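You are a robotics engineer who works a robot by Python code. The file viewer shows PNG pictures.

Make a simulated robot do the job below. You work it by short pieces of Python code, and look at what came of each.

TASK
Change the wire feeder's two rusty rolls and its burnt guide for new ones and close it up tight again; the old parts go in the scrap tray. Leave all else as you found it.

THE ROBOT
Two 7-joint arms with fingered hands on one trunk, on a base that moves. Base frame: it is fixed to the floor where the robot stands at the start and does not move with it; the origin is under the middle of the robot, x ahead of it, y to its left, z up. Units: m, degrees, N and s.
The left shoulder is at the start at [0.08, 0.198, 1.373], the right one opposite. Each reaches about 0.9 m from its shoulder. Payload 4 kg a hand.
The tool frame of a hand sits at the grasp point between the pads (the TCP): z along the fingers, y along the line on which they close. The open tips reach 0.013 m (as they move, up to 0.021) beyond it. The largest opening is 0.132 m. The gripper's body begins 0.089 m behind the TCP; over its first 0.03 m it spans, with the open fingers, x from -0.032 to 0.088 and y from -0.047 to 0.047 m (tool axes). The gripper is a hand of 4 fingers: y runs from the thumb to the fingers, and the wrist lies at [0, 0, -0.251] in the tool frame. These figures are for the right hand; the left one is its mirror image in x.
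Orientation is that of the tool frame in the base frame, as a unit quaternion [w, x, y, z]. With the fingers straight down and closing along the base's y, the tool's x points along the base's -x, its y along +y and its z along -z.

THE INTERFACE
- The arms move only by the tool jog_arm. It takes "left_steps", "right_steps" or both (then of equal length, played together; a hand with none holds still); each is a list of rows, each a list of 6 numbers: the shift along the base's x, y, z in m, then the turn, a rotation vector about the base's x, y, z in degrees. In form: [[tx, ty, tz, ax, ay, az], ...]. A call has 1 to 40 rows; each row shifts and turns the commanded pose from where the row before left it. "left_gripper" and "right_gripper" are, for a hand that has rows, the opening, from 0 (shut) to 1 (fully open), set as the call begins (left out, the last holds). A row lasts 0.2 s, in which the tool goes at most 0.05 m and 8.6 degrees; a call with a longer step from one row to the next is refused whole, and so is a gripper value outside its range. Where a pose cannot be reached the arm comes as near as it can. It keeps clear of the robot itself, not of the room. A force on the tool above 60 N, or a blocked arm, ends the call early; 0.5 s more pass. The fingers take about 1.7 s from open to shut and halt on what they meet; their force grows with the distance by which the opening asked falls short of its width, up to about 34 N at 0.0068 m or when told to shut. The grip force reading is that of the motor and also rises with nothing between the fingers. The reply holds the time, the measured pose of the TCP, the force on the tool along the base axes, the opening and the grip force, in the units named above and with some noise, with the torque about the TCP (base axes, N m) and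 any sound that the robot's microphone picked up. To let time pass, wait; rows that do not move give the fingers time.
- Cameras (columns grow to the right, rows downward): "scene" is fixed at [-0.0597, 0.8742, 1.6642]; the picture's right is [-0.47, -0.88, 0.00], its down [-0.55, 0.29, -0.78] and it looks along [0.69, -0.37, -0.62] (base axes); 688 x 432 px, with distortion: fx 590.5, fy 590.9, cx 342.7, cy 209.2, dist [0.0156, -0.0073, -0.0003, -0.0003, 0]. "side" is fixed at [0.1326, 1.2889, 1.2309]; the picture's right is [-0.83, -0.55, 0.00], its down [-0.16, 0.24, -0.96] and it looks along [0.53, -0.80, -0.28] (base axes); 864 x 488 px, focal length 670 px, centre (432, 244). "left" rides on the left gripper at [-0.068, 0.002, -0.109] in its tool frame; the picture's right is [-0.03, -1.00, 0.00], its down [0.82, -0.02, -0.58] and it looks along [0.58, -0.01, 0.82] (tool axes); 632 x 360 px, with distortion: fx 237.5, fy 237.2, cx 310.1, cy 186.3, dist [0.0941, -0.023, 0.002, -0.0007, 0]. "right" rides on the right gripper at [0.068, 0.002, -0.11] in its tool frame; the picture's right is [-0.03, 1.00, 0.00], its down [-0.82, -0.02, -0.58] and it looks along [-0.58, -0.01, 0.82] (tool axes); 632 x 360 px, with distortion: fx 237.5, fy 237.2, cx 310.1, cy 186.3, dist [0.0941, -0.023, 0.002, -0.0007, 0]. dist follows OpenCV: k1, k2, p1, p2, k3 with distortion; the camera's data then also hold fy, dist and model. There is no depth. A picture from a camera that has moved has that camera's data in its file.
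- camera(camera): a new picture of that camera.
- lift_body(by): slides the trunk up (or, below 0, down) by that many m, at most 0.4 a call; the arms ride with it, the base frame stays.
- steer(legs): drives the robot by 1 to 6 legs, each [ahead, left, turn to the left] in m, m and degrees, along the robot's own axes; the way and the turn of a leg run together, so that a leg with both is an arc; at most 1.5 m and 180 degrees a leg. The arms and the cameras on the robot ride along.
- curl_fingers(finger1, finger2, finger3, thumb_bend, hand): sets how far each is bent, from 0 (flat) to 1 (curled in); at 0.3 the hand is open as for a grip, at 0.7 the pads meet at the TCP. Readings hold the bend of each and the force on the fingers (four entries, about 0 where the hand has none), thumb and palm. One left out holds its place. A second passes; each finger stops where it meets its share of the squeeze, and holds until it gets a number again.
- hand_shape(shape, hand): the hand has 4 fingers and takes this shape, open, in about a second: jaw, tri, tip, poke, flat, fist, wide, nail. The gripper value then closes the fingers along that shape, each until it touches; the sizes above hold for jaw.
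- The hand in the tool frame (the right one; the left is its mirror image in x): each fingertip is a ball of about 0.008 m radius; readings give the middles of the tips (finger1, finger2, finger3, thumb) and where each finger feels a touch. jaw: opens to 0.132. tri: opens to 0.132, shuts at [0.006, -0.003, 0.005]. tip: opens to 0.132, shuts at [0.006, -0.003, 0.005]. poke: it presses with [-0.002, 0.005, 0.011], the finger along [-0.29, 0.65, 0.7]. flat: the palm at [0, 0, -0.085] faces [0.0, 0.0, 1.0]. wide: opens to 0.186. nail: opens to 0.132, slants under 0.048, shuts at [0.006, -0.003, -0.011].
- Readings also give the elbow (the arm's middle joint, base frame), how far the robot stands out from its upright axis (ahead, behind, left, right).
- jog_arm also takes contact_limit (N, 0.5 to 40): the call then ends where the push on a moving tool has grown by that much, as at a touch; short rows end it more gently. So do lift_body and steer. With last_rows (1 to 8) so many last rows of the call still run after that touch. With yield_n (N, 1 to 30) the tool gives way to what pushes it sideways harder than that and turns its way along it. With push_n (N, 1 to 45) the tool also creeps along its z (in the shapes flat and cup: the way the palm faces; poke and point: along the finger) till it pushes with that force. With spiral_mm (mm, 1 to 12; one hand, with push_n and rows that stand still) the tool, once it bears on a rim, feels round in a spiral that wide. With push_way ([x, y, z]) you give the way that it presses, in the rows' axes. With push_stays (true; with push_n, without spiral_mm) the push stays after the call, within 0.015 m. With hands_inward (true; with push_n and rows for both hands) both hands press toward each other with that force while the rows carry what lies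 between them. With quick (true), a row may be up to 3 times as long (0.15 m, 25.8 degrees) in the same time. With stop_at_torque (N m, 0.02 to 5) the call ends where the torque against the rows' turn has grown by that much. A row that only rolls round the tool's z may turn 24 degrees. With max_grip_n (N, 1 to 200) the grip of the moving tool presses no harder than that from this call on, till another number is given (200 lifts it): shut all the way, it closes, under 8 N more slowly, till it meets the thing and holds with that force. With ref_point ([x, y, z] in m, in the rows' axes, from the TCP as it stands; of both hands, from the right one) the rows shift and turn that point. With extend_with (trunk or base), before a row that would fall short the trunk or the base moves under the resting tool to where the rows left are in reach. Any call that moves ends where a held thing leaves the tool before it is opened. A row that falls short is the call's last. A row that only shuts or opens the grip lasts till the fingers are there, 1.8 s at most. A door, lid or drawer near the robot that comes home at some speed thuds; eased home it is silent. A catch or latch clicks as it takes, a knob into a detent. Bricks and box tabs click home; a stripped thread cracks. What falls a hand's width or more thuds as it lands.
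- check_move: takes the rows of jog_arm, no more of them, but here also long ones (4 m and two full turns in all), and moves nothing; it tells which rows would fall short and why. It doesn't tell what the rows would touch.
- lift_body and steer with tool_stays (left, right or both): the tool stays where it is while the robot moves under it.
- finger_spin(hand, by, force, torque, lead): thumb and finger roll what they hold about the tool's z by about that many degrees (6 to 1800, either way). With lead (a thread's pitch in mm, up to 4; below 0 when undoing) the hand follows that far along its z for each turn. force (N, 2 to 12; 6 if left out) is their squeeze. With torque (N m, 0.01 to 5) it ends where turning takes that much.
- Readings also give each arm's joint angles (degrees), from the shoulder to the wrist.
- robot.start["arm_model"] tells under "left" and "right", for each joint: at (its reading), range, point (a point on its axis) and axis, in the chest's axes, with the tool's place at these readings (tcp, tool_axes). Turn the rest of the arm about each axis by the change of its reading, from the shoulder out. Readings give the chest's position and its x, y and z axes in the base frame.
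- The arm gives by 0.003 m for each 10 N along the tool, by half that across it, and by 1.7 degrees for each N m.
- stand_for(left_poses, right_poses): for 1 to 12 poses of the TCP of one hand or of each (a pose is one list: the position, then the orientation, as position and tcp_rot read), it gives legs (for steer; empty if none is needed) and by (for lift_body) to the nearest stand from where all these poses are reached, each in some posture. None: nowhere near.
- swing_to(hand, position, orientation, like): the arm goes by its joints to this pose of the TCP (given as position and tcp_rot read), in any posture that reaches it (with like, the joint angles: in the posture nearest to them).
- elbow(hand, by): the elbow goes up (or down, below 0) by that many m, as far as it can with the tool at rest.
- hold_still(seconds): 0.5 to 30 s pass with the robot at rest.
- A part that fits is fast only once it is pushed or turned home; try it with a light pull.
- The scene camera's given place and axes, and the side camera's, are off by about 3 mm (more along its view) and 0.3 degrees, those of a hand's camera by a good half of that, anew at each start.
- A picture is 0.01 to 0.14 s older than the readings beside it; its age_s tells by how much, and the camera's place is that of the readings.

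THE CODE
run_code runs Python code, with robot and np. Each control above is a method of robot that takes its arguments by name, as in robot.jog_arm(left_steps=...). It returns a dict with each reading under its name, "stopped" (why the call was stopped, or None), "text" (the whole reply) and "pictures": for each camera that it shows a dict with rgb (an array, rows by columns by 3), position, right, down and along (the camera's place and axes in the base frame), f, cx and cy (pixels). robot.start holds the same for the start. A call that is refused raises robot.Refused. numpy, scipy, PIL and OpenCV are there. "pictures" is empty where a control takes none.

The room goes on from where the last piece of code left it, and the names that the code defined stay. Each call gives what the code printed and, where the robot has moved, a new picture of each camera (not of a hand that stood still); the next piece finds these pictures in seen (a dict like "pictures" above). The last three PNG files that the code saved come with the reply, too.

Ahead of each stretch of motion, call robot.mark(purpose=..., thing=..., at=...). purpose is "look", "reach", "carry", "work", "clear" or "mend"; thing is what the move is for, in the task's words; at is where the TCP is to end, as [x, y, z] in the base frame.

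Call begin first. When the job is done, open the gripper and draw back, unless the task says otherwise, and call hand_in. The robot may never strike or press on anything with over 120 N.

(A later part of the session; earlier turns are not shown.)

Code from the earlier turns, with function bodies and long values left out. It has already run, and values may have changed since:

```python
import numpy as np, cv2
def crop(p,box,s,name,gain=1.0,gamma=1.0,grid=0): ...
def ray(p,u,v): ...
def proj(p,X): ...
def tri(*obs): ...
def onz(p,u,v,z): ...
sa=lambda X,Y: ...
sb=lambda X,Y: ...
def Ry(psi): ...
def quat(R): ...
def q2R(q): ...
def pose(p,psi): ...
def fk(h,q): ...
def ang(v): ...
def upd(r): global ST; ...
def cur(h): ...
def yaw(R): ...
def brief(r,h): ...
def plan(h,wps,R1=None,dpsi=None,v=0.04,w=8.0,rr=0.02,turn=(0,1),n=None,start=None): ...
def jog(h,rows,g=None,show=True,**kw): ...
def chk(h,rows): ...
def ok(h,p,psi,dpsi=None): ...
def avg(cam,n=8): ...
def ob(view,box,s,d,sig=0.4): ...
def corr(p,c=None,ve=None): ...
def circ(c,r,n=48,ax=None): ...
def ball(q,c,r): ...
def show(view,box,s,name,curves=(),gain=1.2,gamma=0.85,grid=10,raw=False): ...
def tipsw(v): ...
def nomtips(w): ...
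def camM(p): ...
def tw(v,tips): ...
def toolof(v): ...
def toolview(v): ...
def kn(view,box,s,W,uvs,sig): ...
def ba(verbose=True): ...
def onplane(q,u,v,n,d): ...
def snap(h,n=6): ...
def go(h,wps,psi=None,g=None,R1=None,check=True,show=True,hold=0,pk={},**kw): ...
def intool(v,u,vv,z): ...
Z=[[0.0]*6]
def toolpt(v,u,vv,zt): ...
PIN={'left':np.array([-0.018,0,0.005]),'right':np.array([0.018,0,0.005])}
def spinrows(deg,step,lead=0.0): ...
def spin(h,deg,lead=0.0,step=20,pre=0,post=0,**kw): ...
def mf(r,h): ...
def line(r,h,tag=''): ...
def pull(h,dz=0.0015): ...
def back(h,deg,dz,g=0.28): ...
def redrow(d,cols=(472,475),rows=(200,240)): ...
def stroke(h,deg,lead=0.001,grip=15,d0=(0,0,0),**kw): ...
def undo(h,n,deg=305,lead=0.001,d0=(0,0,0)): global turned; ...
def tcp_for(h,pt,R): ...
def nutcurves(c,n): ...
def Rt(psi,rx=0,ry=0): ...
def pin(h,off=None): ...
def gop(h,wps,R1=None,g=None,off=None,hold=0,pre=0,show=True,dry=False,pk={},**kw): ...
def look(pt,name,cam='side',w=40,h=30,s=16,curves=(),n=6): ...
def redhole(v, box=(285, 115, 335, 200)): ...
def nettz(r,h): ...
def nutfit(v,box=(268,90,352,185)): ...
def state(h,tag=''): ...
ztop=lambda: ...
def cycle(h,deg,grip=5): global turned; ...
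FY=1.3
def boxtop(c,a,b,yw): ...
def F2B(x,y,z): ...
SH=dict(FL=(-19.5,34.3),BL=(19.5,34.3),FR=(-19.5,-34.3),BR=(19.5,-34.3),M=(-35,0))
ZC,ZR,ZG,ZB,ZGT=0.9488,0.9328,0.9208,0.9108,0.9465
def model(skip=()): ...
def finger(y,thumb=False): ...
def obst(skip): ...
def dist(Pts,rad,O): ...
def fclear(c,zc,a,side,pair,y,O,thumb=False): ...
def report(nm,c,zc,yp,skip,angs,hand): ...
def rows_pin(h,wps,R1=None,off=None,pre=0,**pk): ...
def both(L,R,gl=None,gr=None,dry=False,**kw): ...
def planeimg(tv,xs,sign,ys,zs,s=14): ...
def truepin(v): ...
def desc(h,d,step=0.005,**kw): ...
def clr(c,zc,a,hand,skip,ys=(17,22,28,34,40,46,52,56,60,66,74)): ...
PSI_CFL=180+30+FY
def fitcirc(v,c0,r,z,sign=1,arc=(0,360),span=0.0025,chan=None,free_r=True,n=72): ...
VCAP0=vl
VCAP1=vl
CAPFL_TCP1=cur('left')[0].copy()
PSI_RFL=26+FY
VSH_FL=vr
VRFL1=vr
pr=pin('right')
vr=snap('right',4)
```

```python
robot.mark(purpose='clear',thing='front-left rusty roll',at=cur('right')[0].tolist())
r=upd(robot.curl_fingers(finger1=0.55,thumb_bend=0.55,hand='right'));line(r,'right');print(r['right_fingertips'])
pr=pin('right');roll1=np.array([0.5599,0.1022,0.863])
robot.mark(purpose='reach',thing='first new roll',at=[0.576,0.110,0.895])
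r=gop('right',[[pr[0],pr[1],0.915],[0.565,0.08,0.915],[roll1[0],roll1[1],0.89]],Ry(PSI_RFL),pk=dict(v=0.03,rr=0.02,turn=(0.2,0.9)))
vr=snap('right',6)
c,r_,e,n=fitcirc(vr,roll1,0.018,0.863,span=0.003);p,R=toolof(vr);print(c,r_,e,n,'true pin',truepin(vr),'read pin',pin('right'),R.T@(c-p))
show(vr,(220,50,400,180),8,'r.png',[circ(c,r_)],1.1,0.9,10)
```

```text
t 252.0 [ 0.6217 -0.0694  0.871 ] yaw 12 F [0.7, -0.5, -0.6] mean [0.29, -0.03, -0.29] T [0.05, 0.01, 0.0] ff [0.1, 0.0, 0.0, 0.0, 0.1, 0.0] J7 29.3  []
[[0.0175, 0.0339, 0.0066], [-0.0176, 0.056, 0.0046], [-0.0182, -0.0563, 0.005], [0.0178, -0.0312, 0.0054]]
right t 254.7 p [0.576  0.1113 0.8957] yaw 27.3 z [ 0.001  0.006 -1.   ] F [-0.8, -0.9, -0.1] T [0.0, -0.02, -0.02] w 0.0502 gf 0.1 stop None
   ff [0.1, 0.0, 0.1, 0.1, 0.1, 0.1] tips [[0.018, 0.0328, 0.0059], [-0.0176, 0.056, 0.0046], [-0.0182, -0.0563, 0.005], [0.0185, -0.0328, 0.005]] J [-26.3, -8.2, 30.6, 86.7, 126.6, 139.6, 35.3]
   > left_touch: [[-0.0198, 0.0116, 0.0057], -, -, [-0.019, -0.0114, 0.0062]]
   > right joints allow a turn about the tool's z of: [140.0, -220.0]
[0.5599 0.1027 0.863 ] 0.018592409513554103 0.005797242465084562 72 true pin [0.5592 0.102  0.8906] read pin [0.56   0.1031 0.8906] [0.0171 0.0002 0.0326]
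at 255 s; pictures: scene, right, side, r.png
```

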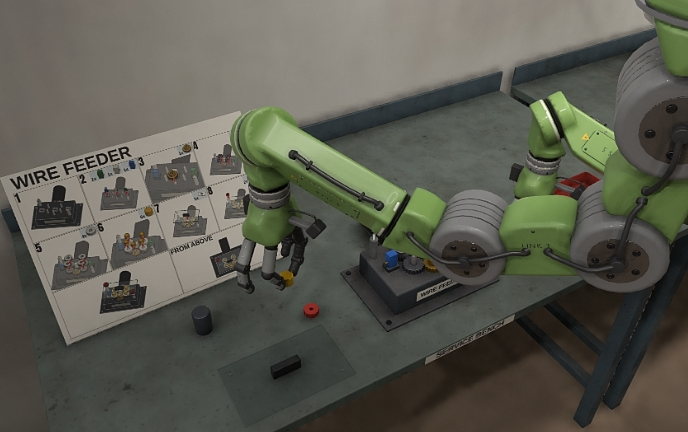

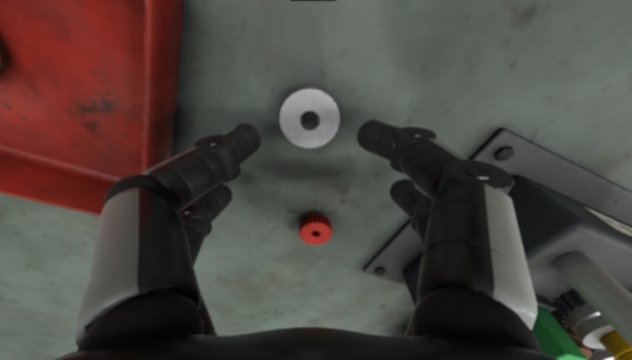

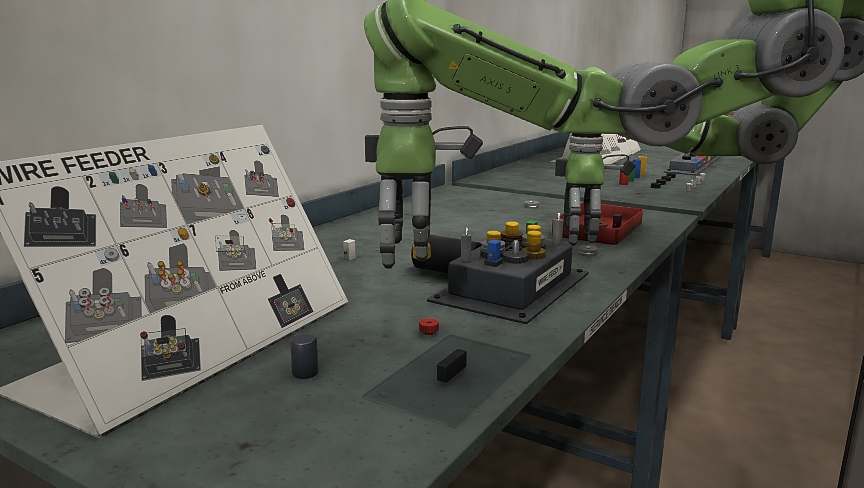

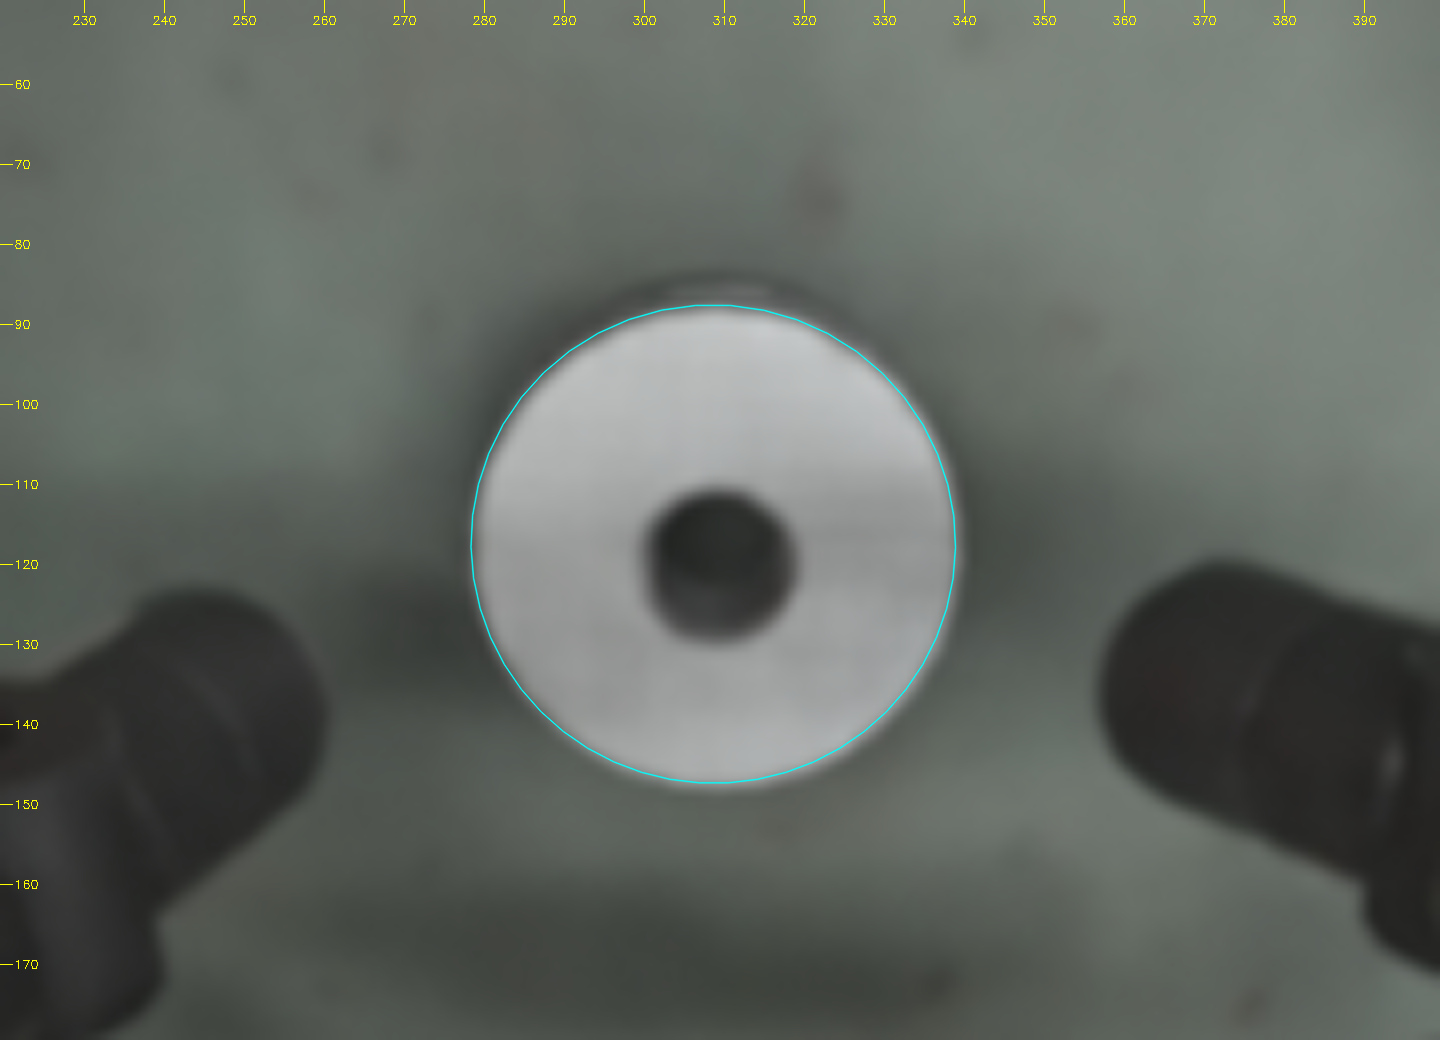

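```python
tp=truepin(vr);d=np.array([c[0],c[1],0.8617])-tp;print(d)
robot.mark(purpose='reach',thing='first new roll',at=(cur('right')[0]+d).tolist())
r=gop('right',[pin('right')+[d[0],d[1],-0.012],pin('right')+d],Ry(PSI_RFL),pk=dict(v=0.008,rr=0.004))
vr=snap('right',6)
c,r_,e,n=fitcirc(vr,roll1,0.018,0.863,span=0.003);p,R=toolof(vr);print(c,r_,e,n,'true pin',truepin(vr),'read pin',pin('right'),R.T@(c-p))
```

```text
[ 0.0007  0.0007 -0.0289]
right t 256.2 p [0.577  0.1105 0.867 ] yaw 27.4 z [-0.007 -0.004 -1.   ] F [0.4, -0.5, 0.2] T [-0.01, 0.01, -0.04] w 0.0502 gf 0.0 stop None
   ff [0.0, 0.1, 0.0, 0.1, 0.0, 0.0] tips [[0.018, 0.0328, 0.0059], [-0.0176, 0.056, 0.0046], [-0.0182, -0.0563, 0.005], [0.0185, -0.0328, 0.005]] J [-26.5, -6.1, 25.5, 85.1, 131.4, 132.4, 40.4]
   > left_touch: [[-0.0191, 0.0112, 0.0055], -, -, [-0.0192, -0.0105, 0.0064]]
   > right joints allow a turn about the tool's z of: [130.0, -220.0]
[0.5605 0.1023 0.863 ] 0.01855400685712904 0.003744836547990571 72 true pin [0.5607 0.1012 0.8615] read pin [0.561  0.1022 0.8621] [0.0177 0.001  0.0035]
at 256 s; pictures: scene, right, side
```

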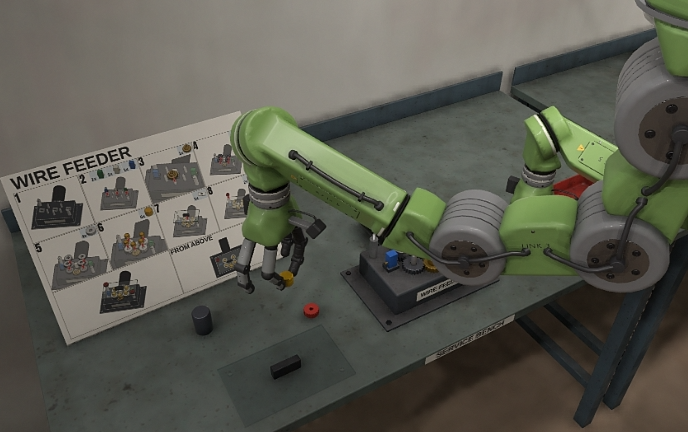

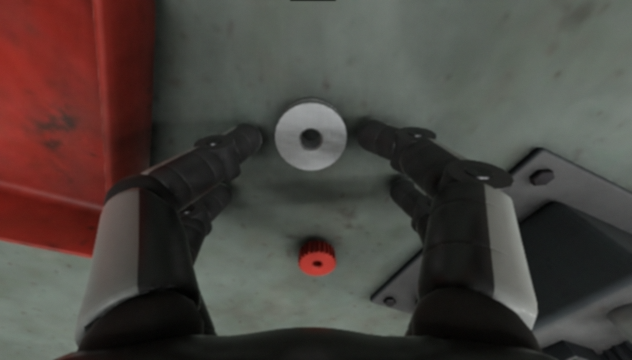

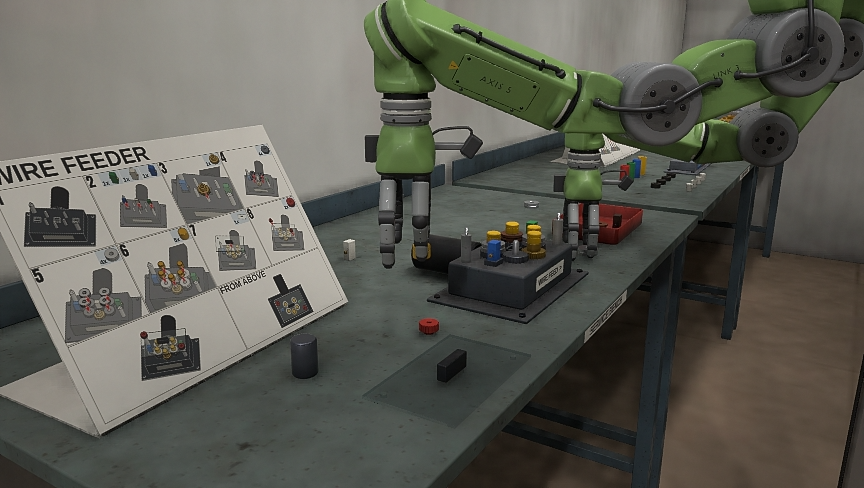

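```python
r=upd(robot.curl_fingers(finger1=0.68,thumb_bend=0.612,hand='right'));brief(r,'right');print(r['right_bend'])
vr=snap('right',6)
c,r_,e,n=fitcirc(vr,c,0.0185,0.863,span=0.003);p,R=toolof(vr);print(c,r_,e,n,R.T@(c-p))
show(vr,(220,70,400,200),8,'r.png',[],1.1,0.9,10)
```

```text
right t 257.5 p [0.577  0.1109 0.8674] yaw 27.3 z [-0.003 -0.003 -1.   ] F [-0.2, 0.4, 0.0] T [-0.02, 0.02, -0.03] w 0.0357 gf 1.8 stop None
   ff [1.6, 0.0, 0.0, 0.0, 1.2, 0.0] tips [[0.0174, 0.0273, 0.0077], [-0.0176, 0.056, 0.0046], [-0.0182, -0.0563, 0.005], [0.0182, -0.0225, 0.0053]] J [-26.5, -6.1, 25.5, 85.2, 131.4, 132.4, 40.4]
   > left_mean force: [0.15, -0.16, -0.09]
   > left_touch: [[-0.0189, 0.0117, 0.0057], -, -, [-0.0189, -0.0112, 0.0056]]
   > right_mean force: [-0.01, -0.08, -0.2]
   > right_touch: [[0.0172, 0.0212, 0.0094], -, -, [0.0194, -0.0173, 0.0047]]
[0.58, 0.41, 0.41, 0.61]
[0.5599 0.1034 0.863 ] 0.018551876617093465 0.005669582707763798 72 [0.0178 0.0019 0.004 ]
at 257 s; pictures: scene, right, side, r.png
```

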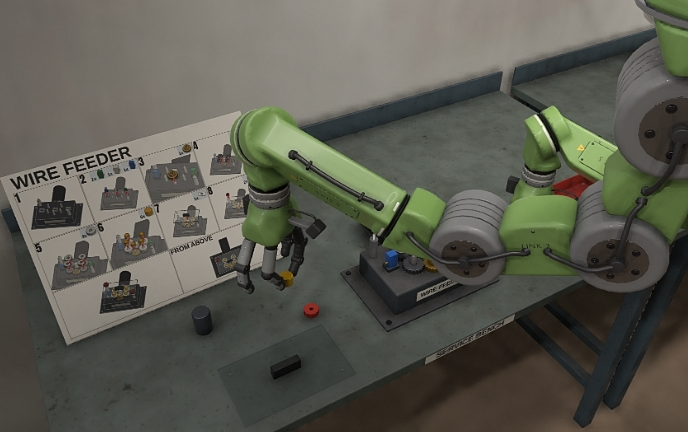

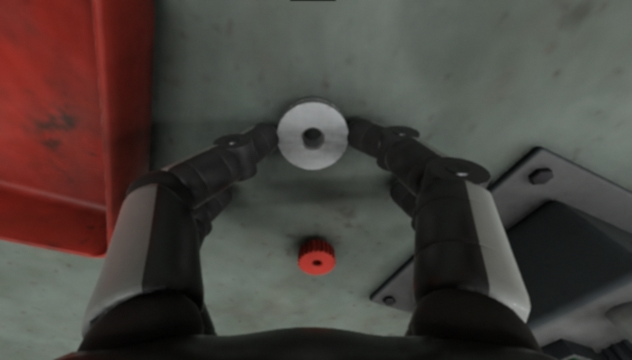

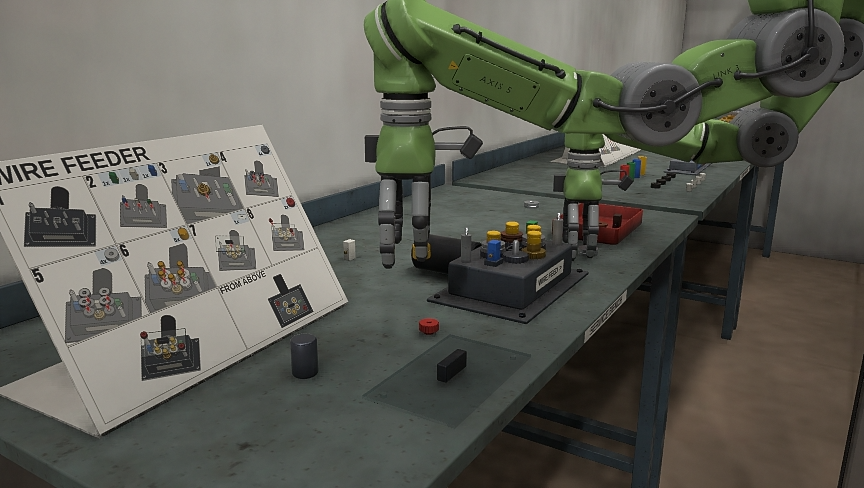

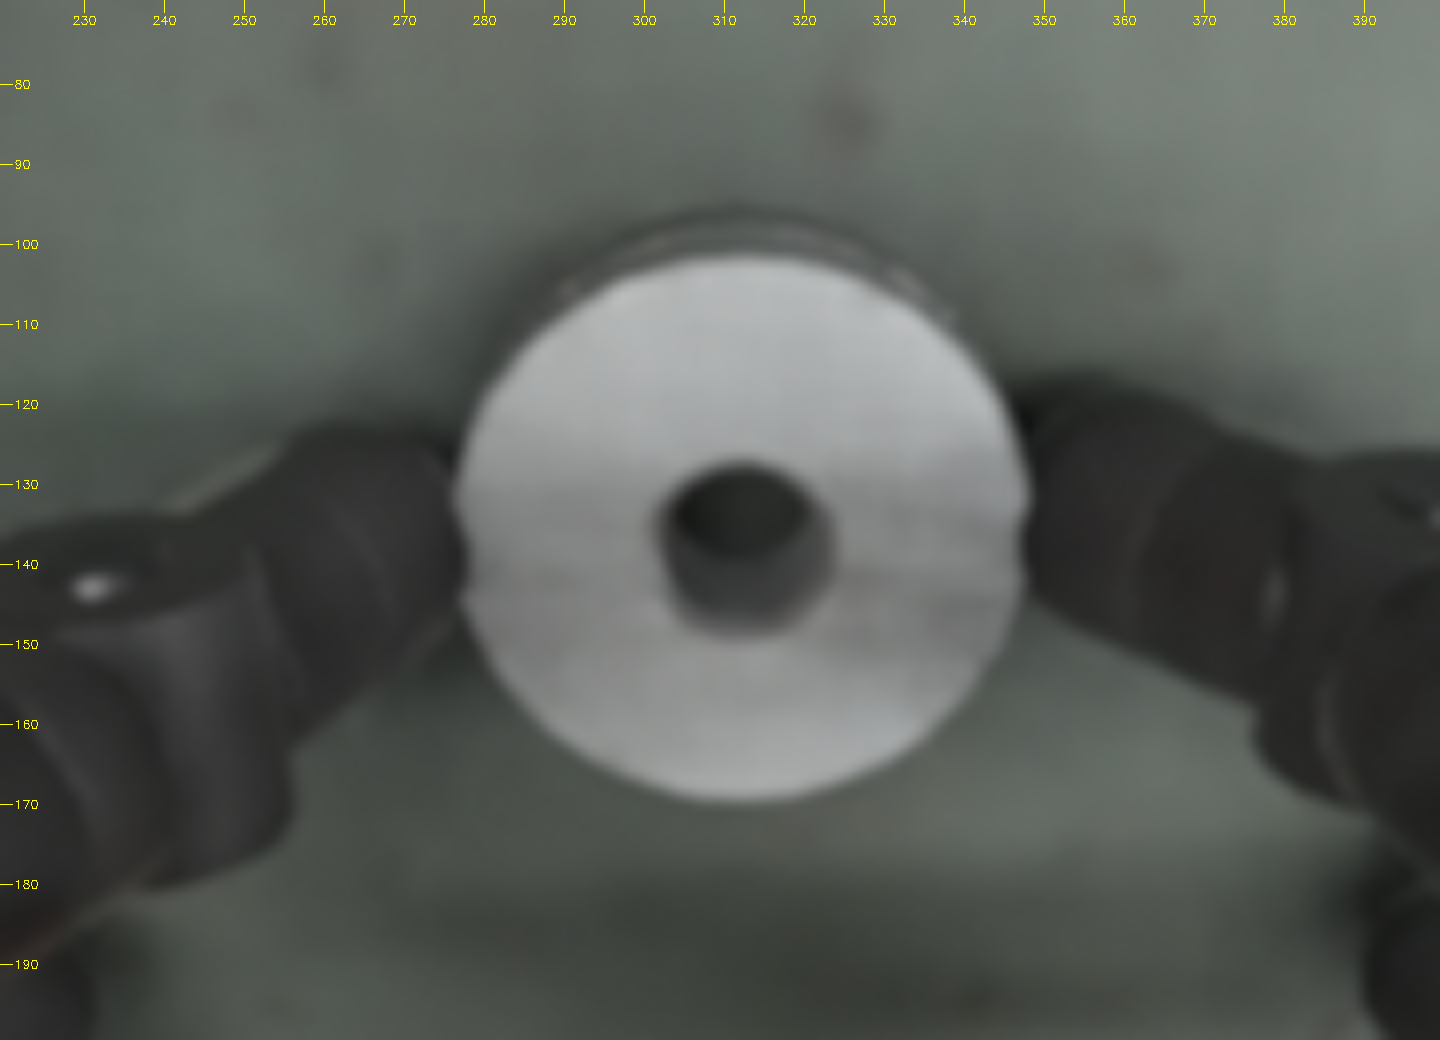

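```python
r=upd(robot.curl_fingers(finger1=0.68,hand='right'));brief(r,'right');print(r['right_bend'])
vr=snap('right',6)
c,r_,e,n=fitcirc(vr,c,0.0185,0.863,span=0.003);p,R=toolof(vr);print(c,r_,e,n,R.T@(c-p))
```

```text
right t 258.4 p [0.5772 0.1106 0.8673] yaw 27.3 z [-0.003 -0.003 -1.   ] F [-0.3, -0.1, 0.4] T [0.02, 0.0, 0.02] w 0.0342 gf 3.3 stop None
   ff [3.3, 0.0, 0.0, 0.0, 2.6, 0.0] tips [[0.0181, 0.0255, 0.0071], [-0.0176, 0.056, 0.0046], [-0.0182, -0.0563, 0.005], [0.0182, -0.0225, 0.0053]] J [-26.4, -6.1, 25.5, 85.2, 131.5, 132.4, 40.4]
   > left_mean force: [0.36, 0.33, -0.12]
   > left_touch: [[-0.0191, 0.0114, 0.0061], -, -, [-0.0188, -0.0116, 0.006]]
   > right_mean force: [-0.17, 0.26, 0.33]
   > right_touch: [[0.0171, 0.0213, 0.009], -, -, [0.0192, -0.0175, 0.0054]]
[0.58, 0.41, 0.41, 0.6]
[0.5602 0.1031 0.863 ] 0.018571853238344607 0.1110534492040835 72 [0.0178 0.0019 0.0038]
at 258 s; pictures: scene, side
```

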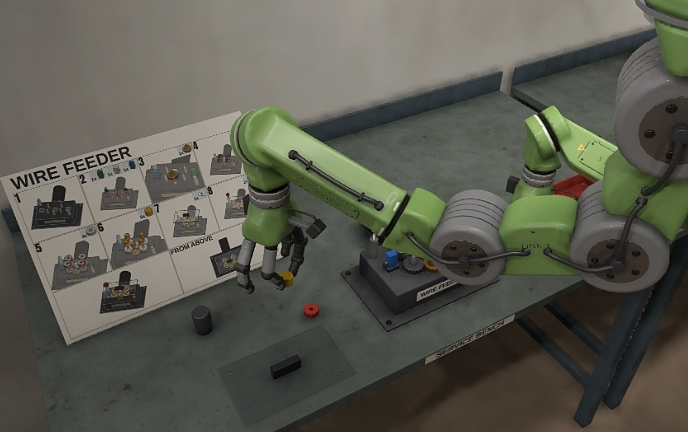

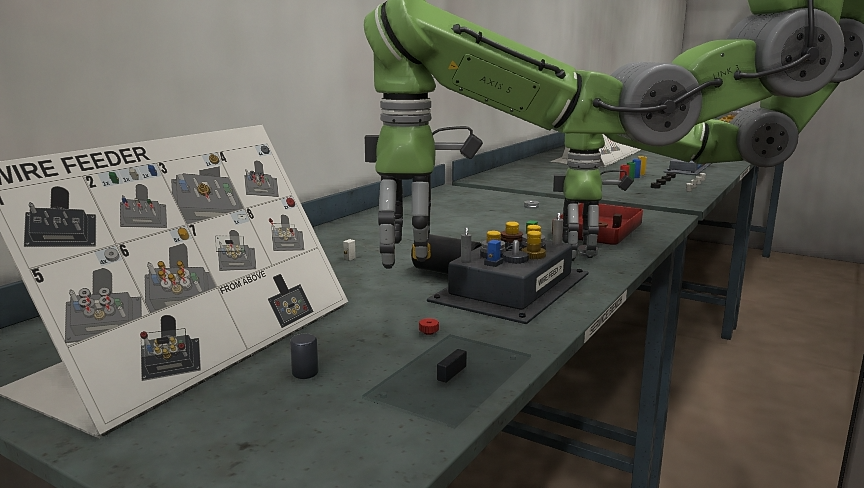

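```python
ROLL_OFF=np.array([0.0178,0.0019,0.0157])   # centre of the roll's underside in the tool frame
pr=pin('right',ROLL_OFF);shFL=np.array([0.5755,0.3842])
robot.mark(purpose='carry',thing='first new roll',at=[0.592,0.391,0.966])
r=gop('right',[[pr[0],pr[1],0.90],[0.575,0.19,0.985],[shFL[0],shFL[1],0.985],[shFL[0],shFL[1],0.951]],Ry(PSI_RFL),off=ROLL_OFF,pk=dict(v=0.03,rr=0.025))
vr=snap('right',8)
def capc(v,k,z=None):
    c,r_,e,n=fitcirc(v,F2B(*SH[k],ZC),0.0108,ZC,chan=(0.5,0.5,-1),span=0.002);return c,r_,e
for v_ in (VSH_FL,VRFL1,vr):
    print([ (k,)+tuple(np.round(capc(v_,k)[0][:2],4))+(round(capc(v_,k)[1],4),round(capc(v_,k)[2],2)) for k in('M','FR','BR','BL')])
p,R=toolof(vr);zt=(p+R@[0.0178,0.0019,0.0037])
c,r_,e,n=fitcirc(vr,zt,0.0185,zt[2],span=0.002);print(c,r_,e,n,R.T@(c-p))
show(vr,(220,50,400,200),7,'r.png',[circ(c,r_)],1.1,0.9,10)
d=look(F2B(*SH['FL'],0.945),'sd.png','side',30,22,22,n=10)
```

```text
right t 262.7 p [0.5939 0.3896 0.965 ] yaw 27.4 z [-0.     0.002 -1.   ] F [-0.1, 0.9, -1.9] T [-0.02, 0.01, 0.0] w 0.0342 gf 2.7 stop None
   ff [2.5, 0.0, 0.0, 0.1, 2.6, 0.1] tips [[0.0182, 0.0266, 0.0077], [-0.0176, 0.056, 0.0046], [-0.0182, -0.0563, 0.005], [0.0182, -0.0225, 0.0053]] J [-51.7, 40.9, 8.0, 54.2, 133.6, 129.2, 67.9]
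   > left_touch: [[-0.0191, 0.0107, 0.0063], -, -, [-0.0193, -0.011, 0.0057]]
   > right_touch: [[0.0179, 0.0198, 0.0065], -, -, [0.0185, -0.0161, 0.0059]]
   > right joints allow a turn about the tool's z of: [100.0, -250.0]
[('M', np.float64(0.5615), np.float64(0.3499), np.float64(0.0108), 0.15), ('FR', np.float64(0.5779), np.float64(0.3166), np.float64(0.0108), 0.16), ('BR', np.float64(0.6167), np.float64(0.3177), np.float64(0.0109), 0.08), ('BL', np.float64(0.6147), np.float64(0.3854), np.float64(0.0108), 0.17)]
[('M', np.float64(0.5616), np.float64(0.3496), np.float64(0.0109), 0.16), ('FR', np.float64(0.5781), np.float64(0.3162), np.float64(0.011), 0.17), ('BR', np.float64(0.617), np.float64(0.3172), np.float64(0.011), 0.08), ('BL', np.float64(0.6149), np.float64(0.3854), np.float64(0.0108), 0.16)]
[('M', np.float64(0.5602), np.float64(0.3484), np.float64(0.0108), 0.15), ('FR', np.float64(0.5767), np.float64(0.3152), np.float64(0.0109), 0.17), ('BR', np.float64(0.6154), np.float64(0.3163), np.float64(0.011), 0.16), ('BL', np.float64(0.6135), np.float64(0.3841), np.float64(0.0107), 0.16)]
[0.5746 0.3816 0.9613] 0.018417508845855975 0.15812997872107284 72 [0.0179 0.0019 0.0037]
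at 263 s; pictures: scene, right, side, r.png, sd.png
```

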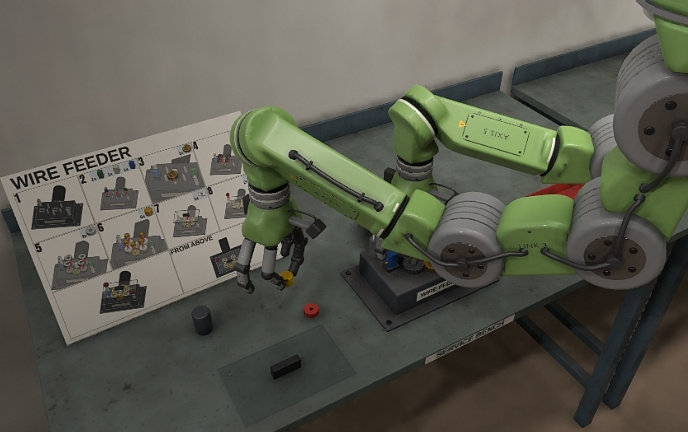

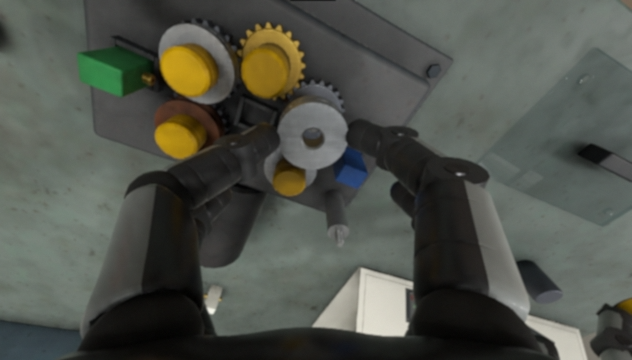

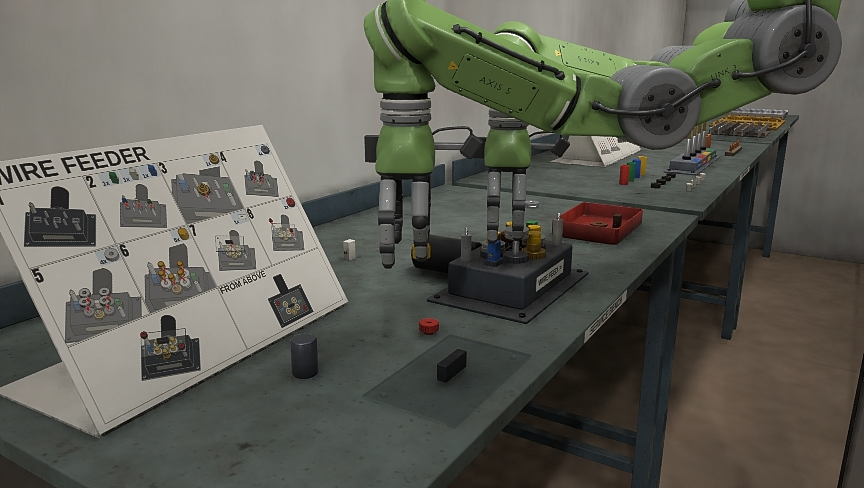

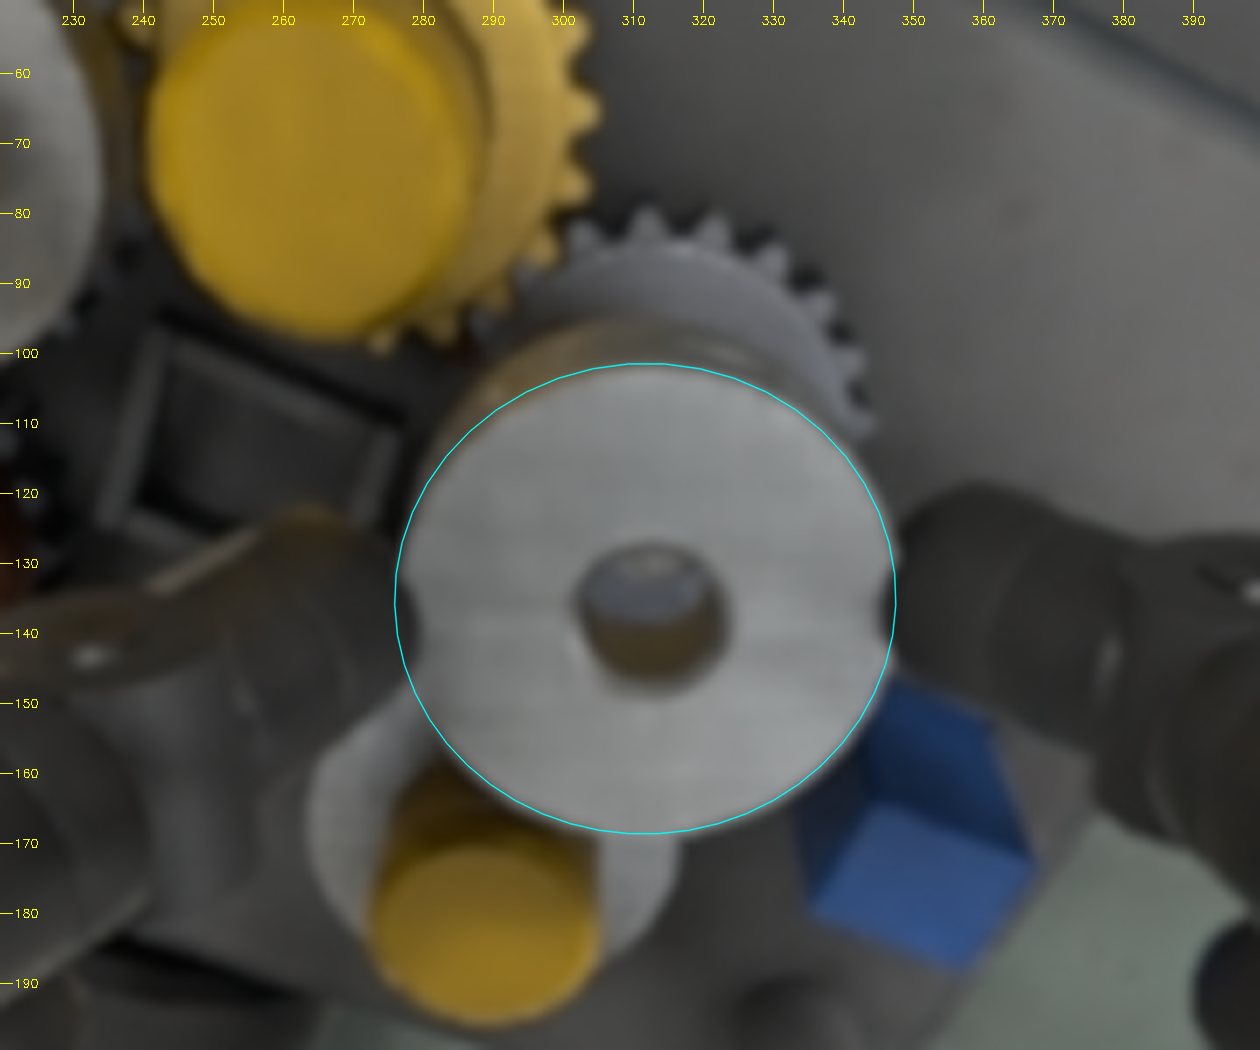

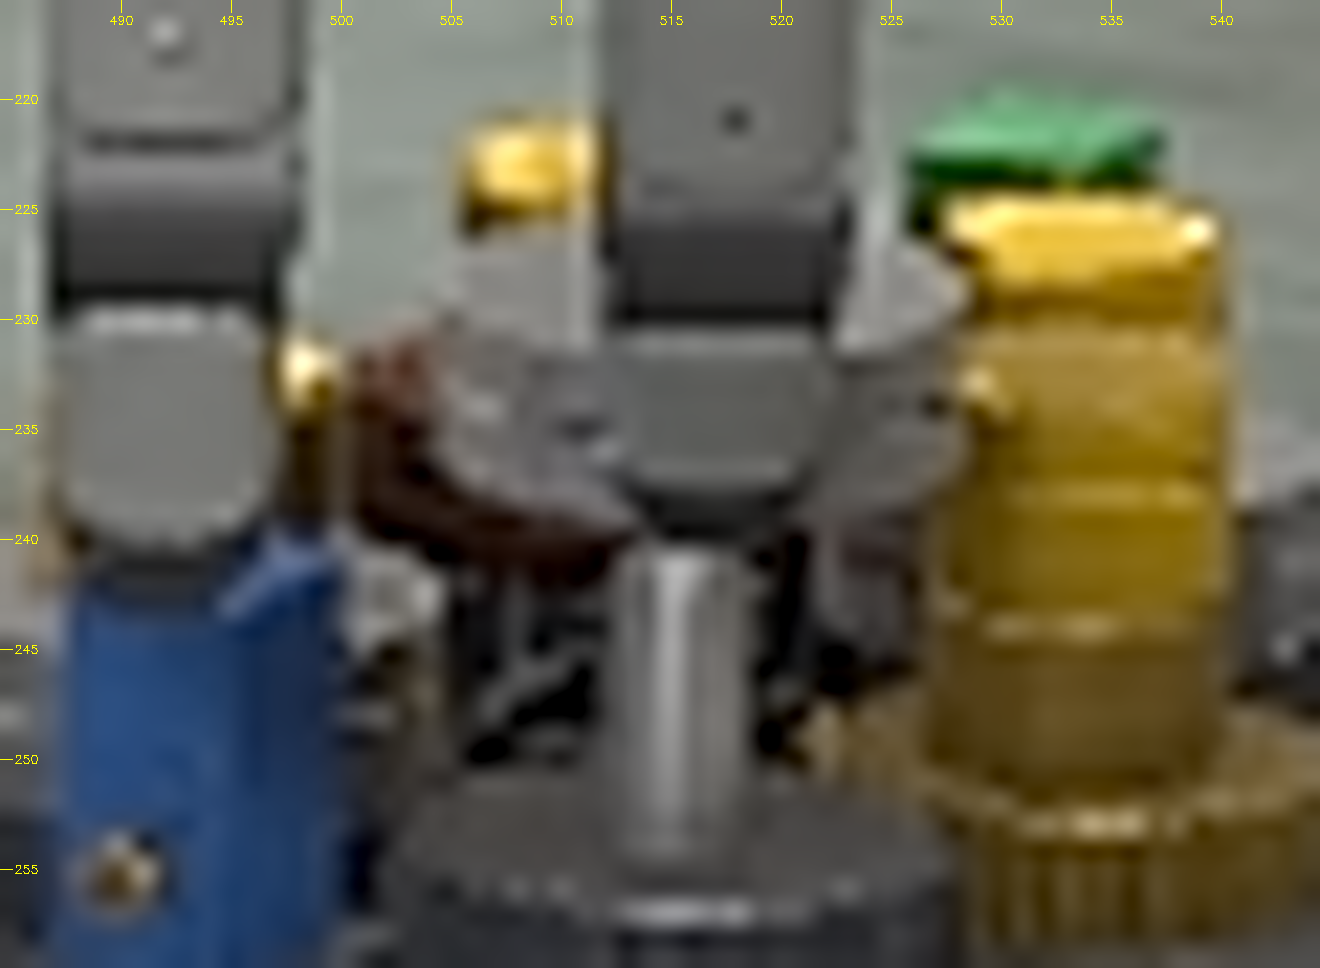

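```python
robot.mark(purpose='carry',thing='first new roll',at=[0.5939,0.391,0.9365])
r=jog('right',[[0,0.0013,-0.001,0,0,0]]+[[0,0,-0.003,0,0,0]]*3+[[0,0,-0.004,0,0,0]]*4+[[0,0,-0.002,0,0,0]]*2,contact_limit=3)
vr=snap('right',6)
show(vr,(220,70,400,200),8,'r.png',[],1.3,0.9,10)
d=look(F2B(*SH['FL'],0.935),'sd.png','side',30,22,22,n=10)
```

```text
right t 265.0 p [0.5911 0.3912 0.9377] yaw 27.3 z [ 0.007 -0.002 -1.   ] F [-0.1, -0.3, 0.4] T [0.02, 0.04, 0.01] w 0.0341 gf 2.9 stop None
   ff [2.5, 0.0, 0.0, 0.0, 3.0, 0.0] tips [[0.0177, 0.0255, 0.008], [-0.0176, 0.056, 0.0046], [-0.0182, -0.0563, 0.005], [0.0182, -0.0225, 0.0053]] J [-52.0, 42.1, 4.3, 52.0, 137.8, 121.7, 72.7]
   > left_touch: [[-0.0193, 0.0113, 0.0056], -, -, [-0.0188, -0.0112, 0.0061]]
   > right_touch: [[0.018, 0.0199, 0.0083], -, -, [0.0194, -0.0177, 0.0059]]
   > right joints allow a turn about the tool's z of: [100.0, -250.0]
at 265 s; pictures: scene, right, side, r.png, sd.png
```

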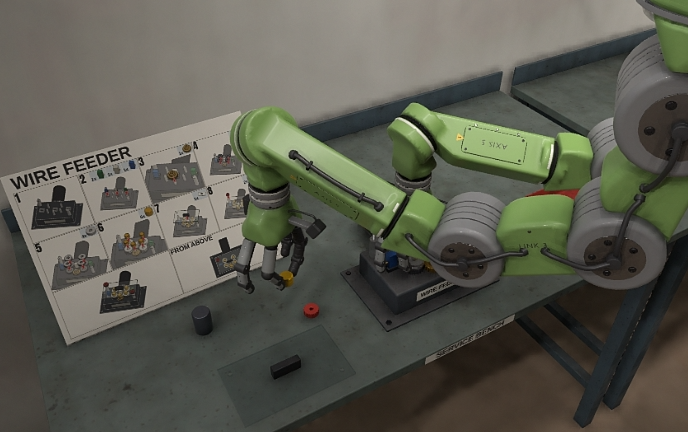

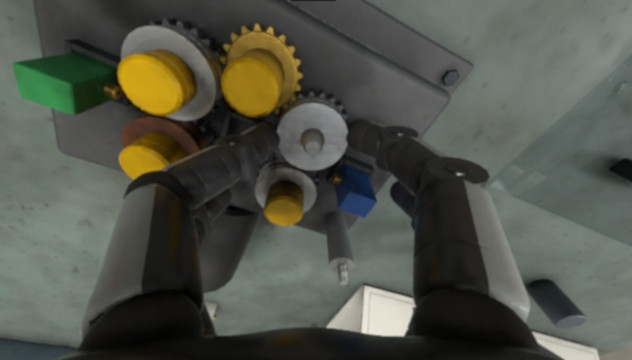

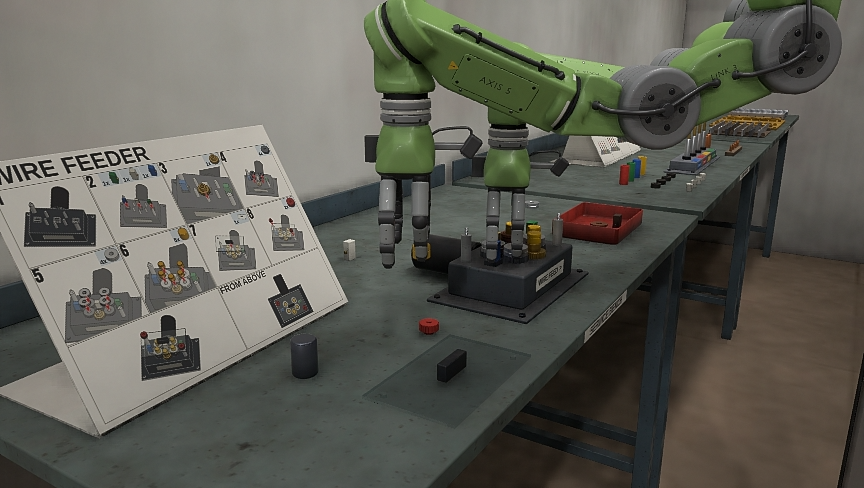

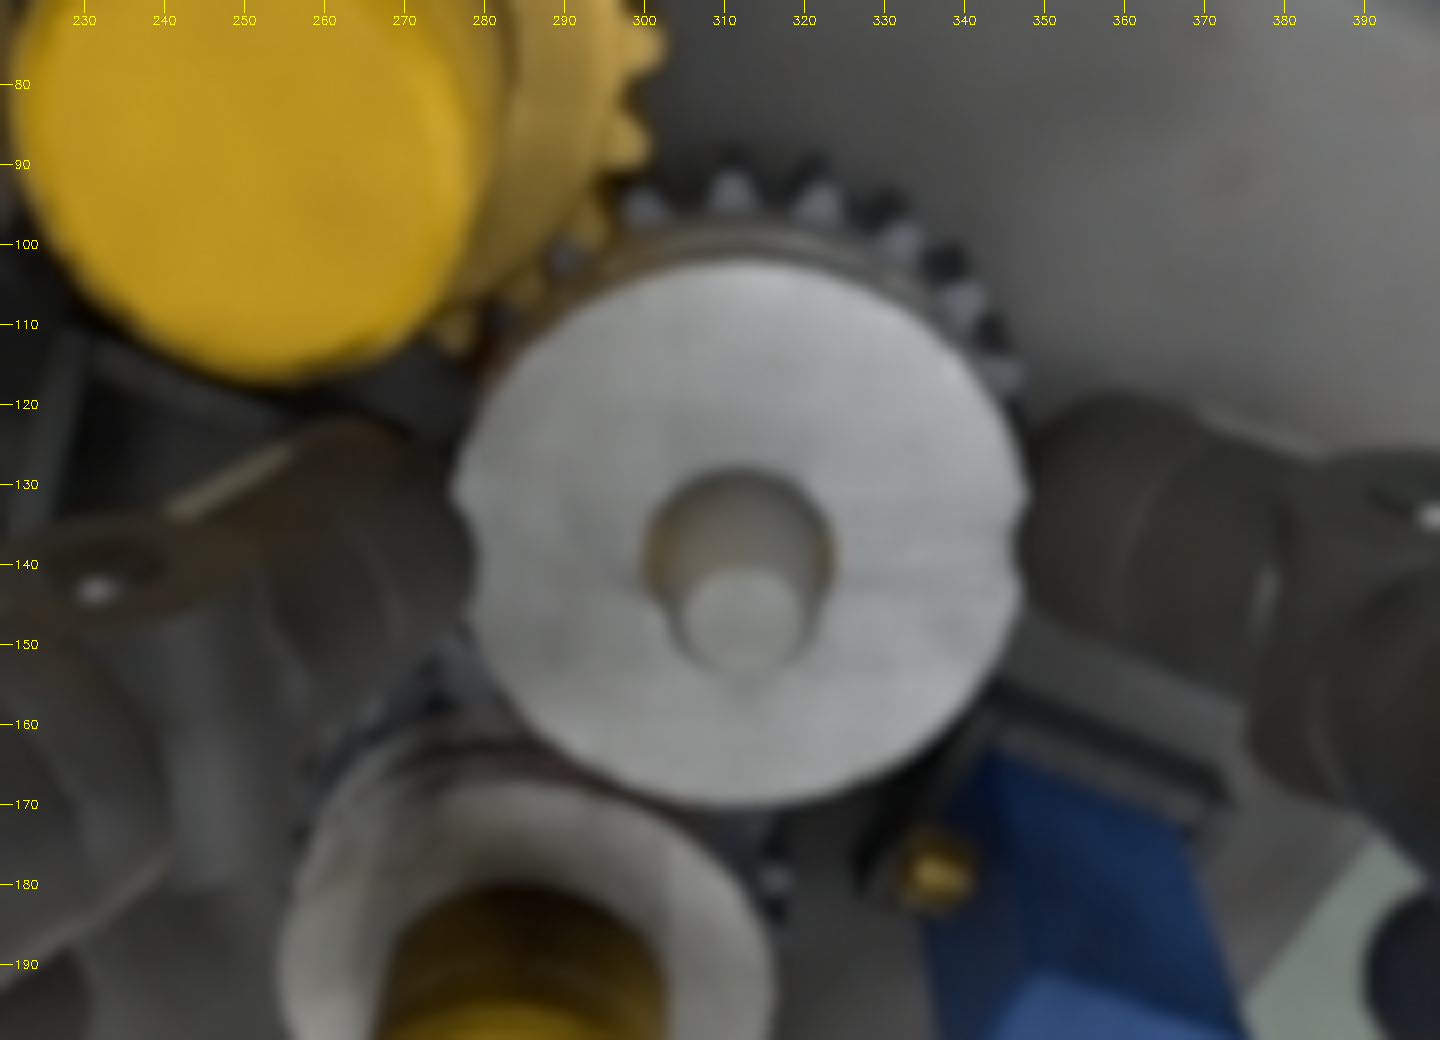

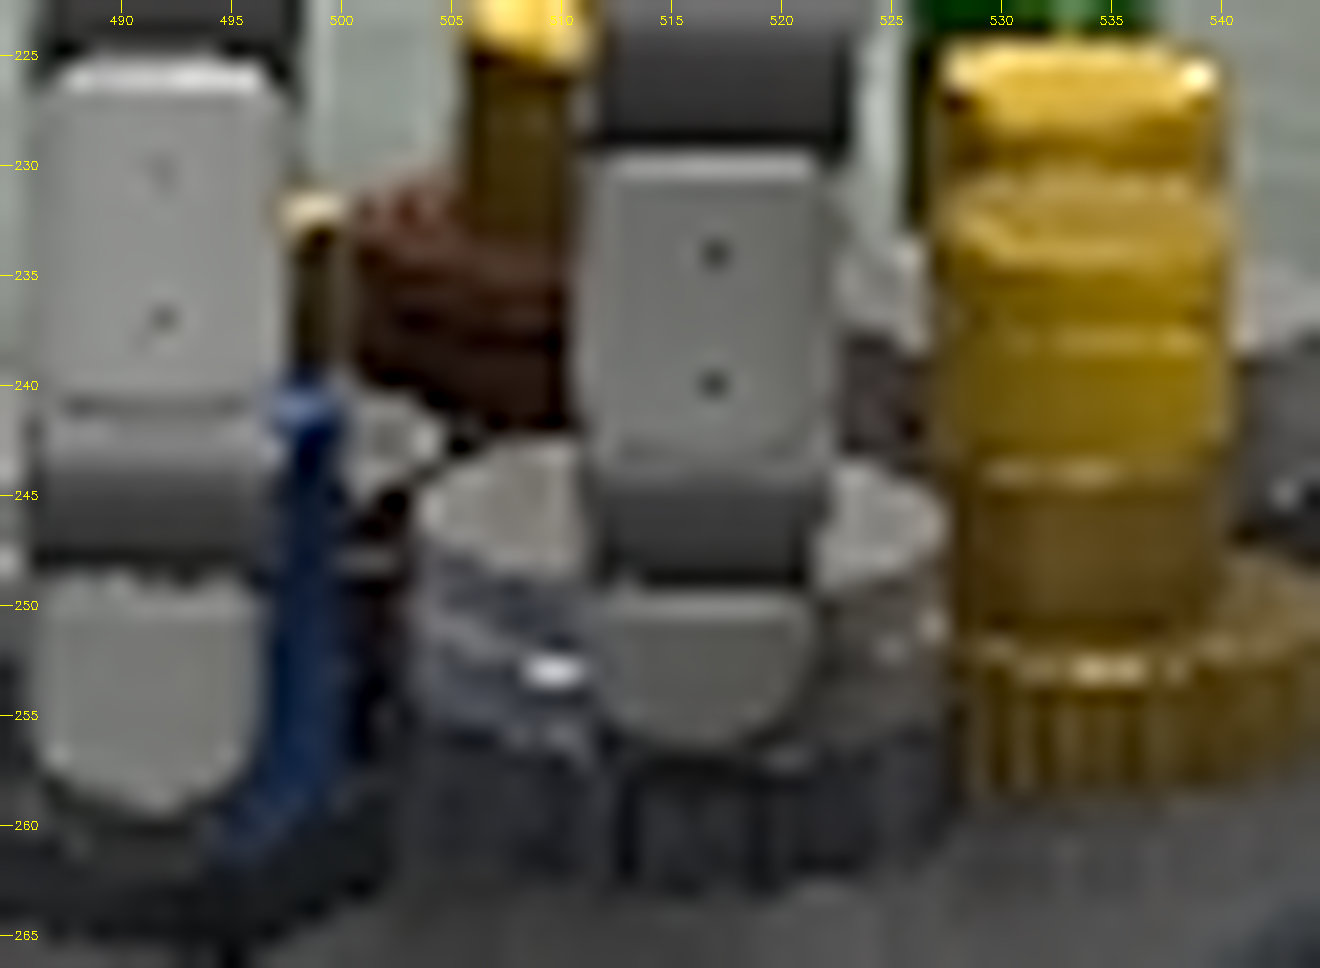

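```python
robot.mark(purpose='clear',thing='first new roll',at=[0.62,0.09,0.99])
r=upd(robot.curl_fingers(finger1=0.56,thumb_bend=0.56,hand='right'));line(r,'right');print(r['right_fingertips'])
vr=snap('right',4);show(vr,(220,70,400,200),6,'r.png',[],1.3,0.9,10)
pr=pin('right');pl=pin('left')
PSI_RBR=10+FY
R_=rows_pin('right',[[pr[0],pr[1],0.988],[0.60,0.085,0.988]],Ry(PSI_RBR),v=0.035,rr=0.015,turn=(0.2,1))
tl=CAPFL_TCP1+Ry(PSI_CFL)@PIN['left'];print(tl)
L_=rows_pin('left',[[tl[0],tl[1]+0.01,0.988],tl],Ry(PSI_CFL),v=0.03,rr=0.02,pre=4)
n=max(len(L_),len(R_))
Pl=cur('left')[0]+np.cumsum(np.array(L_+Z*(n-len(L_)))[:,:3],0);Pr=cur('right')[0]+np.cumsum(np.array(R_+Z*(n-len(R_)))[:,:3],0)
print(np.linalg.norm(Pl-Pr,axis=1).round(3))
robot.mark(purpose='carry',thing='cap of the front-left roll',at=CAPFL_TCP1.tolist())
r=both(L_,R_)
vl=snap('left',8)
for v_ in (VCAP0,VCAP1,vl):
    cc=np.array([capc(v_,k)[0][:2] for k in('M','FR','BR')]);p,R=toolof(v_)
    zt=p+R@[-0.0185,0,-0.0018];c,r_,e,n=fitcirc(v_,zt,0.0108,zt[2],chan=(0.5,0.5,-1),span=0.002)
    print(cc.round(4).tolist(),'held',c,r_,'rel',(c[:2]-cc.mean(0)).round(4),R.T@(c-p))
show(vl,(240,70,380,180),10,'l.png',[],1.2,0.85,10)
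d=look(F2B(*SH['FL'],0.945),'sd.png','side',30,22,22,n=10)
```

```text
t 266.2 [0.5917 0.392  0.9354] yaw 27 F [-0.5, -0.3, -0.2] mean [0.16, -0.17, 0.7] T [0.02, 0.02, -0.01] ff [0.0, 0.1, 0.0, 0.1, 0.0, 0.0] J7 73.0  []
[[0.0178, 0.0319, 0.0062], [-0.0176, 0.056, 0.0046], [-0.0182, -0.0563, 0.005], [0.0186, -0.0311, 0.0048]]
[0.5758 0.3852 0.9635]
[0.253 0.25  0.256 0.289 0.317 0.334 0.341 0.348 0.355 0.362 0.369 0.362
 0.342 0.317 0.31  0.308]
L t 270.6 [0.5925 0.3957 0.9671] yaw 211 F [0.0, -0.2, -0.4] mean None T [0.01, -0.03, 0.02] ff [2.4, 0.1, 0.0, 0.0, 2.5, 0.0] J7 43.5  []
R t 270.6 [0.6183 0.088  0.9928] yaw 11 F [-0.1, -0.5, -0.1] mean None T [0.01, 0.0, 0.02] ff [0.1, 0.1, 0.1, 0.1, 0.1, 0.0] J7 25.1  []
[[0.5605, 0.3498], [0.5768, 0.3162], [0.6156, 0.3171]] held [0.574  0.3841 0.9503] 0.010680937851893654 rel [-0.0103  0.0564] [-0.0188  0.0005 -0.0018]
[[0.5603, 0.3499], [0.5767, 0.3162], [0.6157, 0.3171]] held [0.5742 0.3846 0.9709] 0.010627466917715683 rel [-0.01    0.0568] [-0.0187  0.0003 -0.0018]
[[0.5601, 0.3499], [0.5765, 0.3162], [0.6156, 0.317]] held [0.5754 0.3853 0.9716] 0.010598564015523856 rel [-0.0087  0.0576] [-0.0186  0.0004 -0.0018]
at 271 s; pictures: scene, right, left, side, r.png, l.png, sd.png
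```

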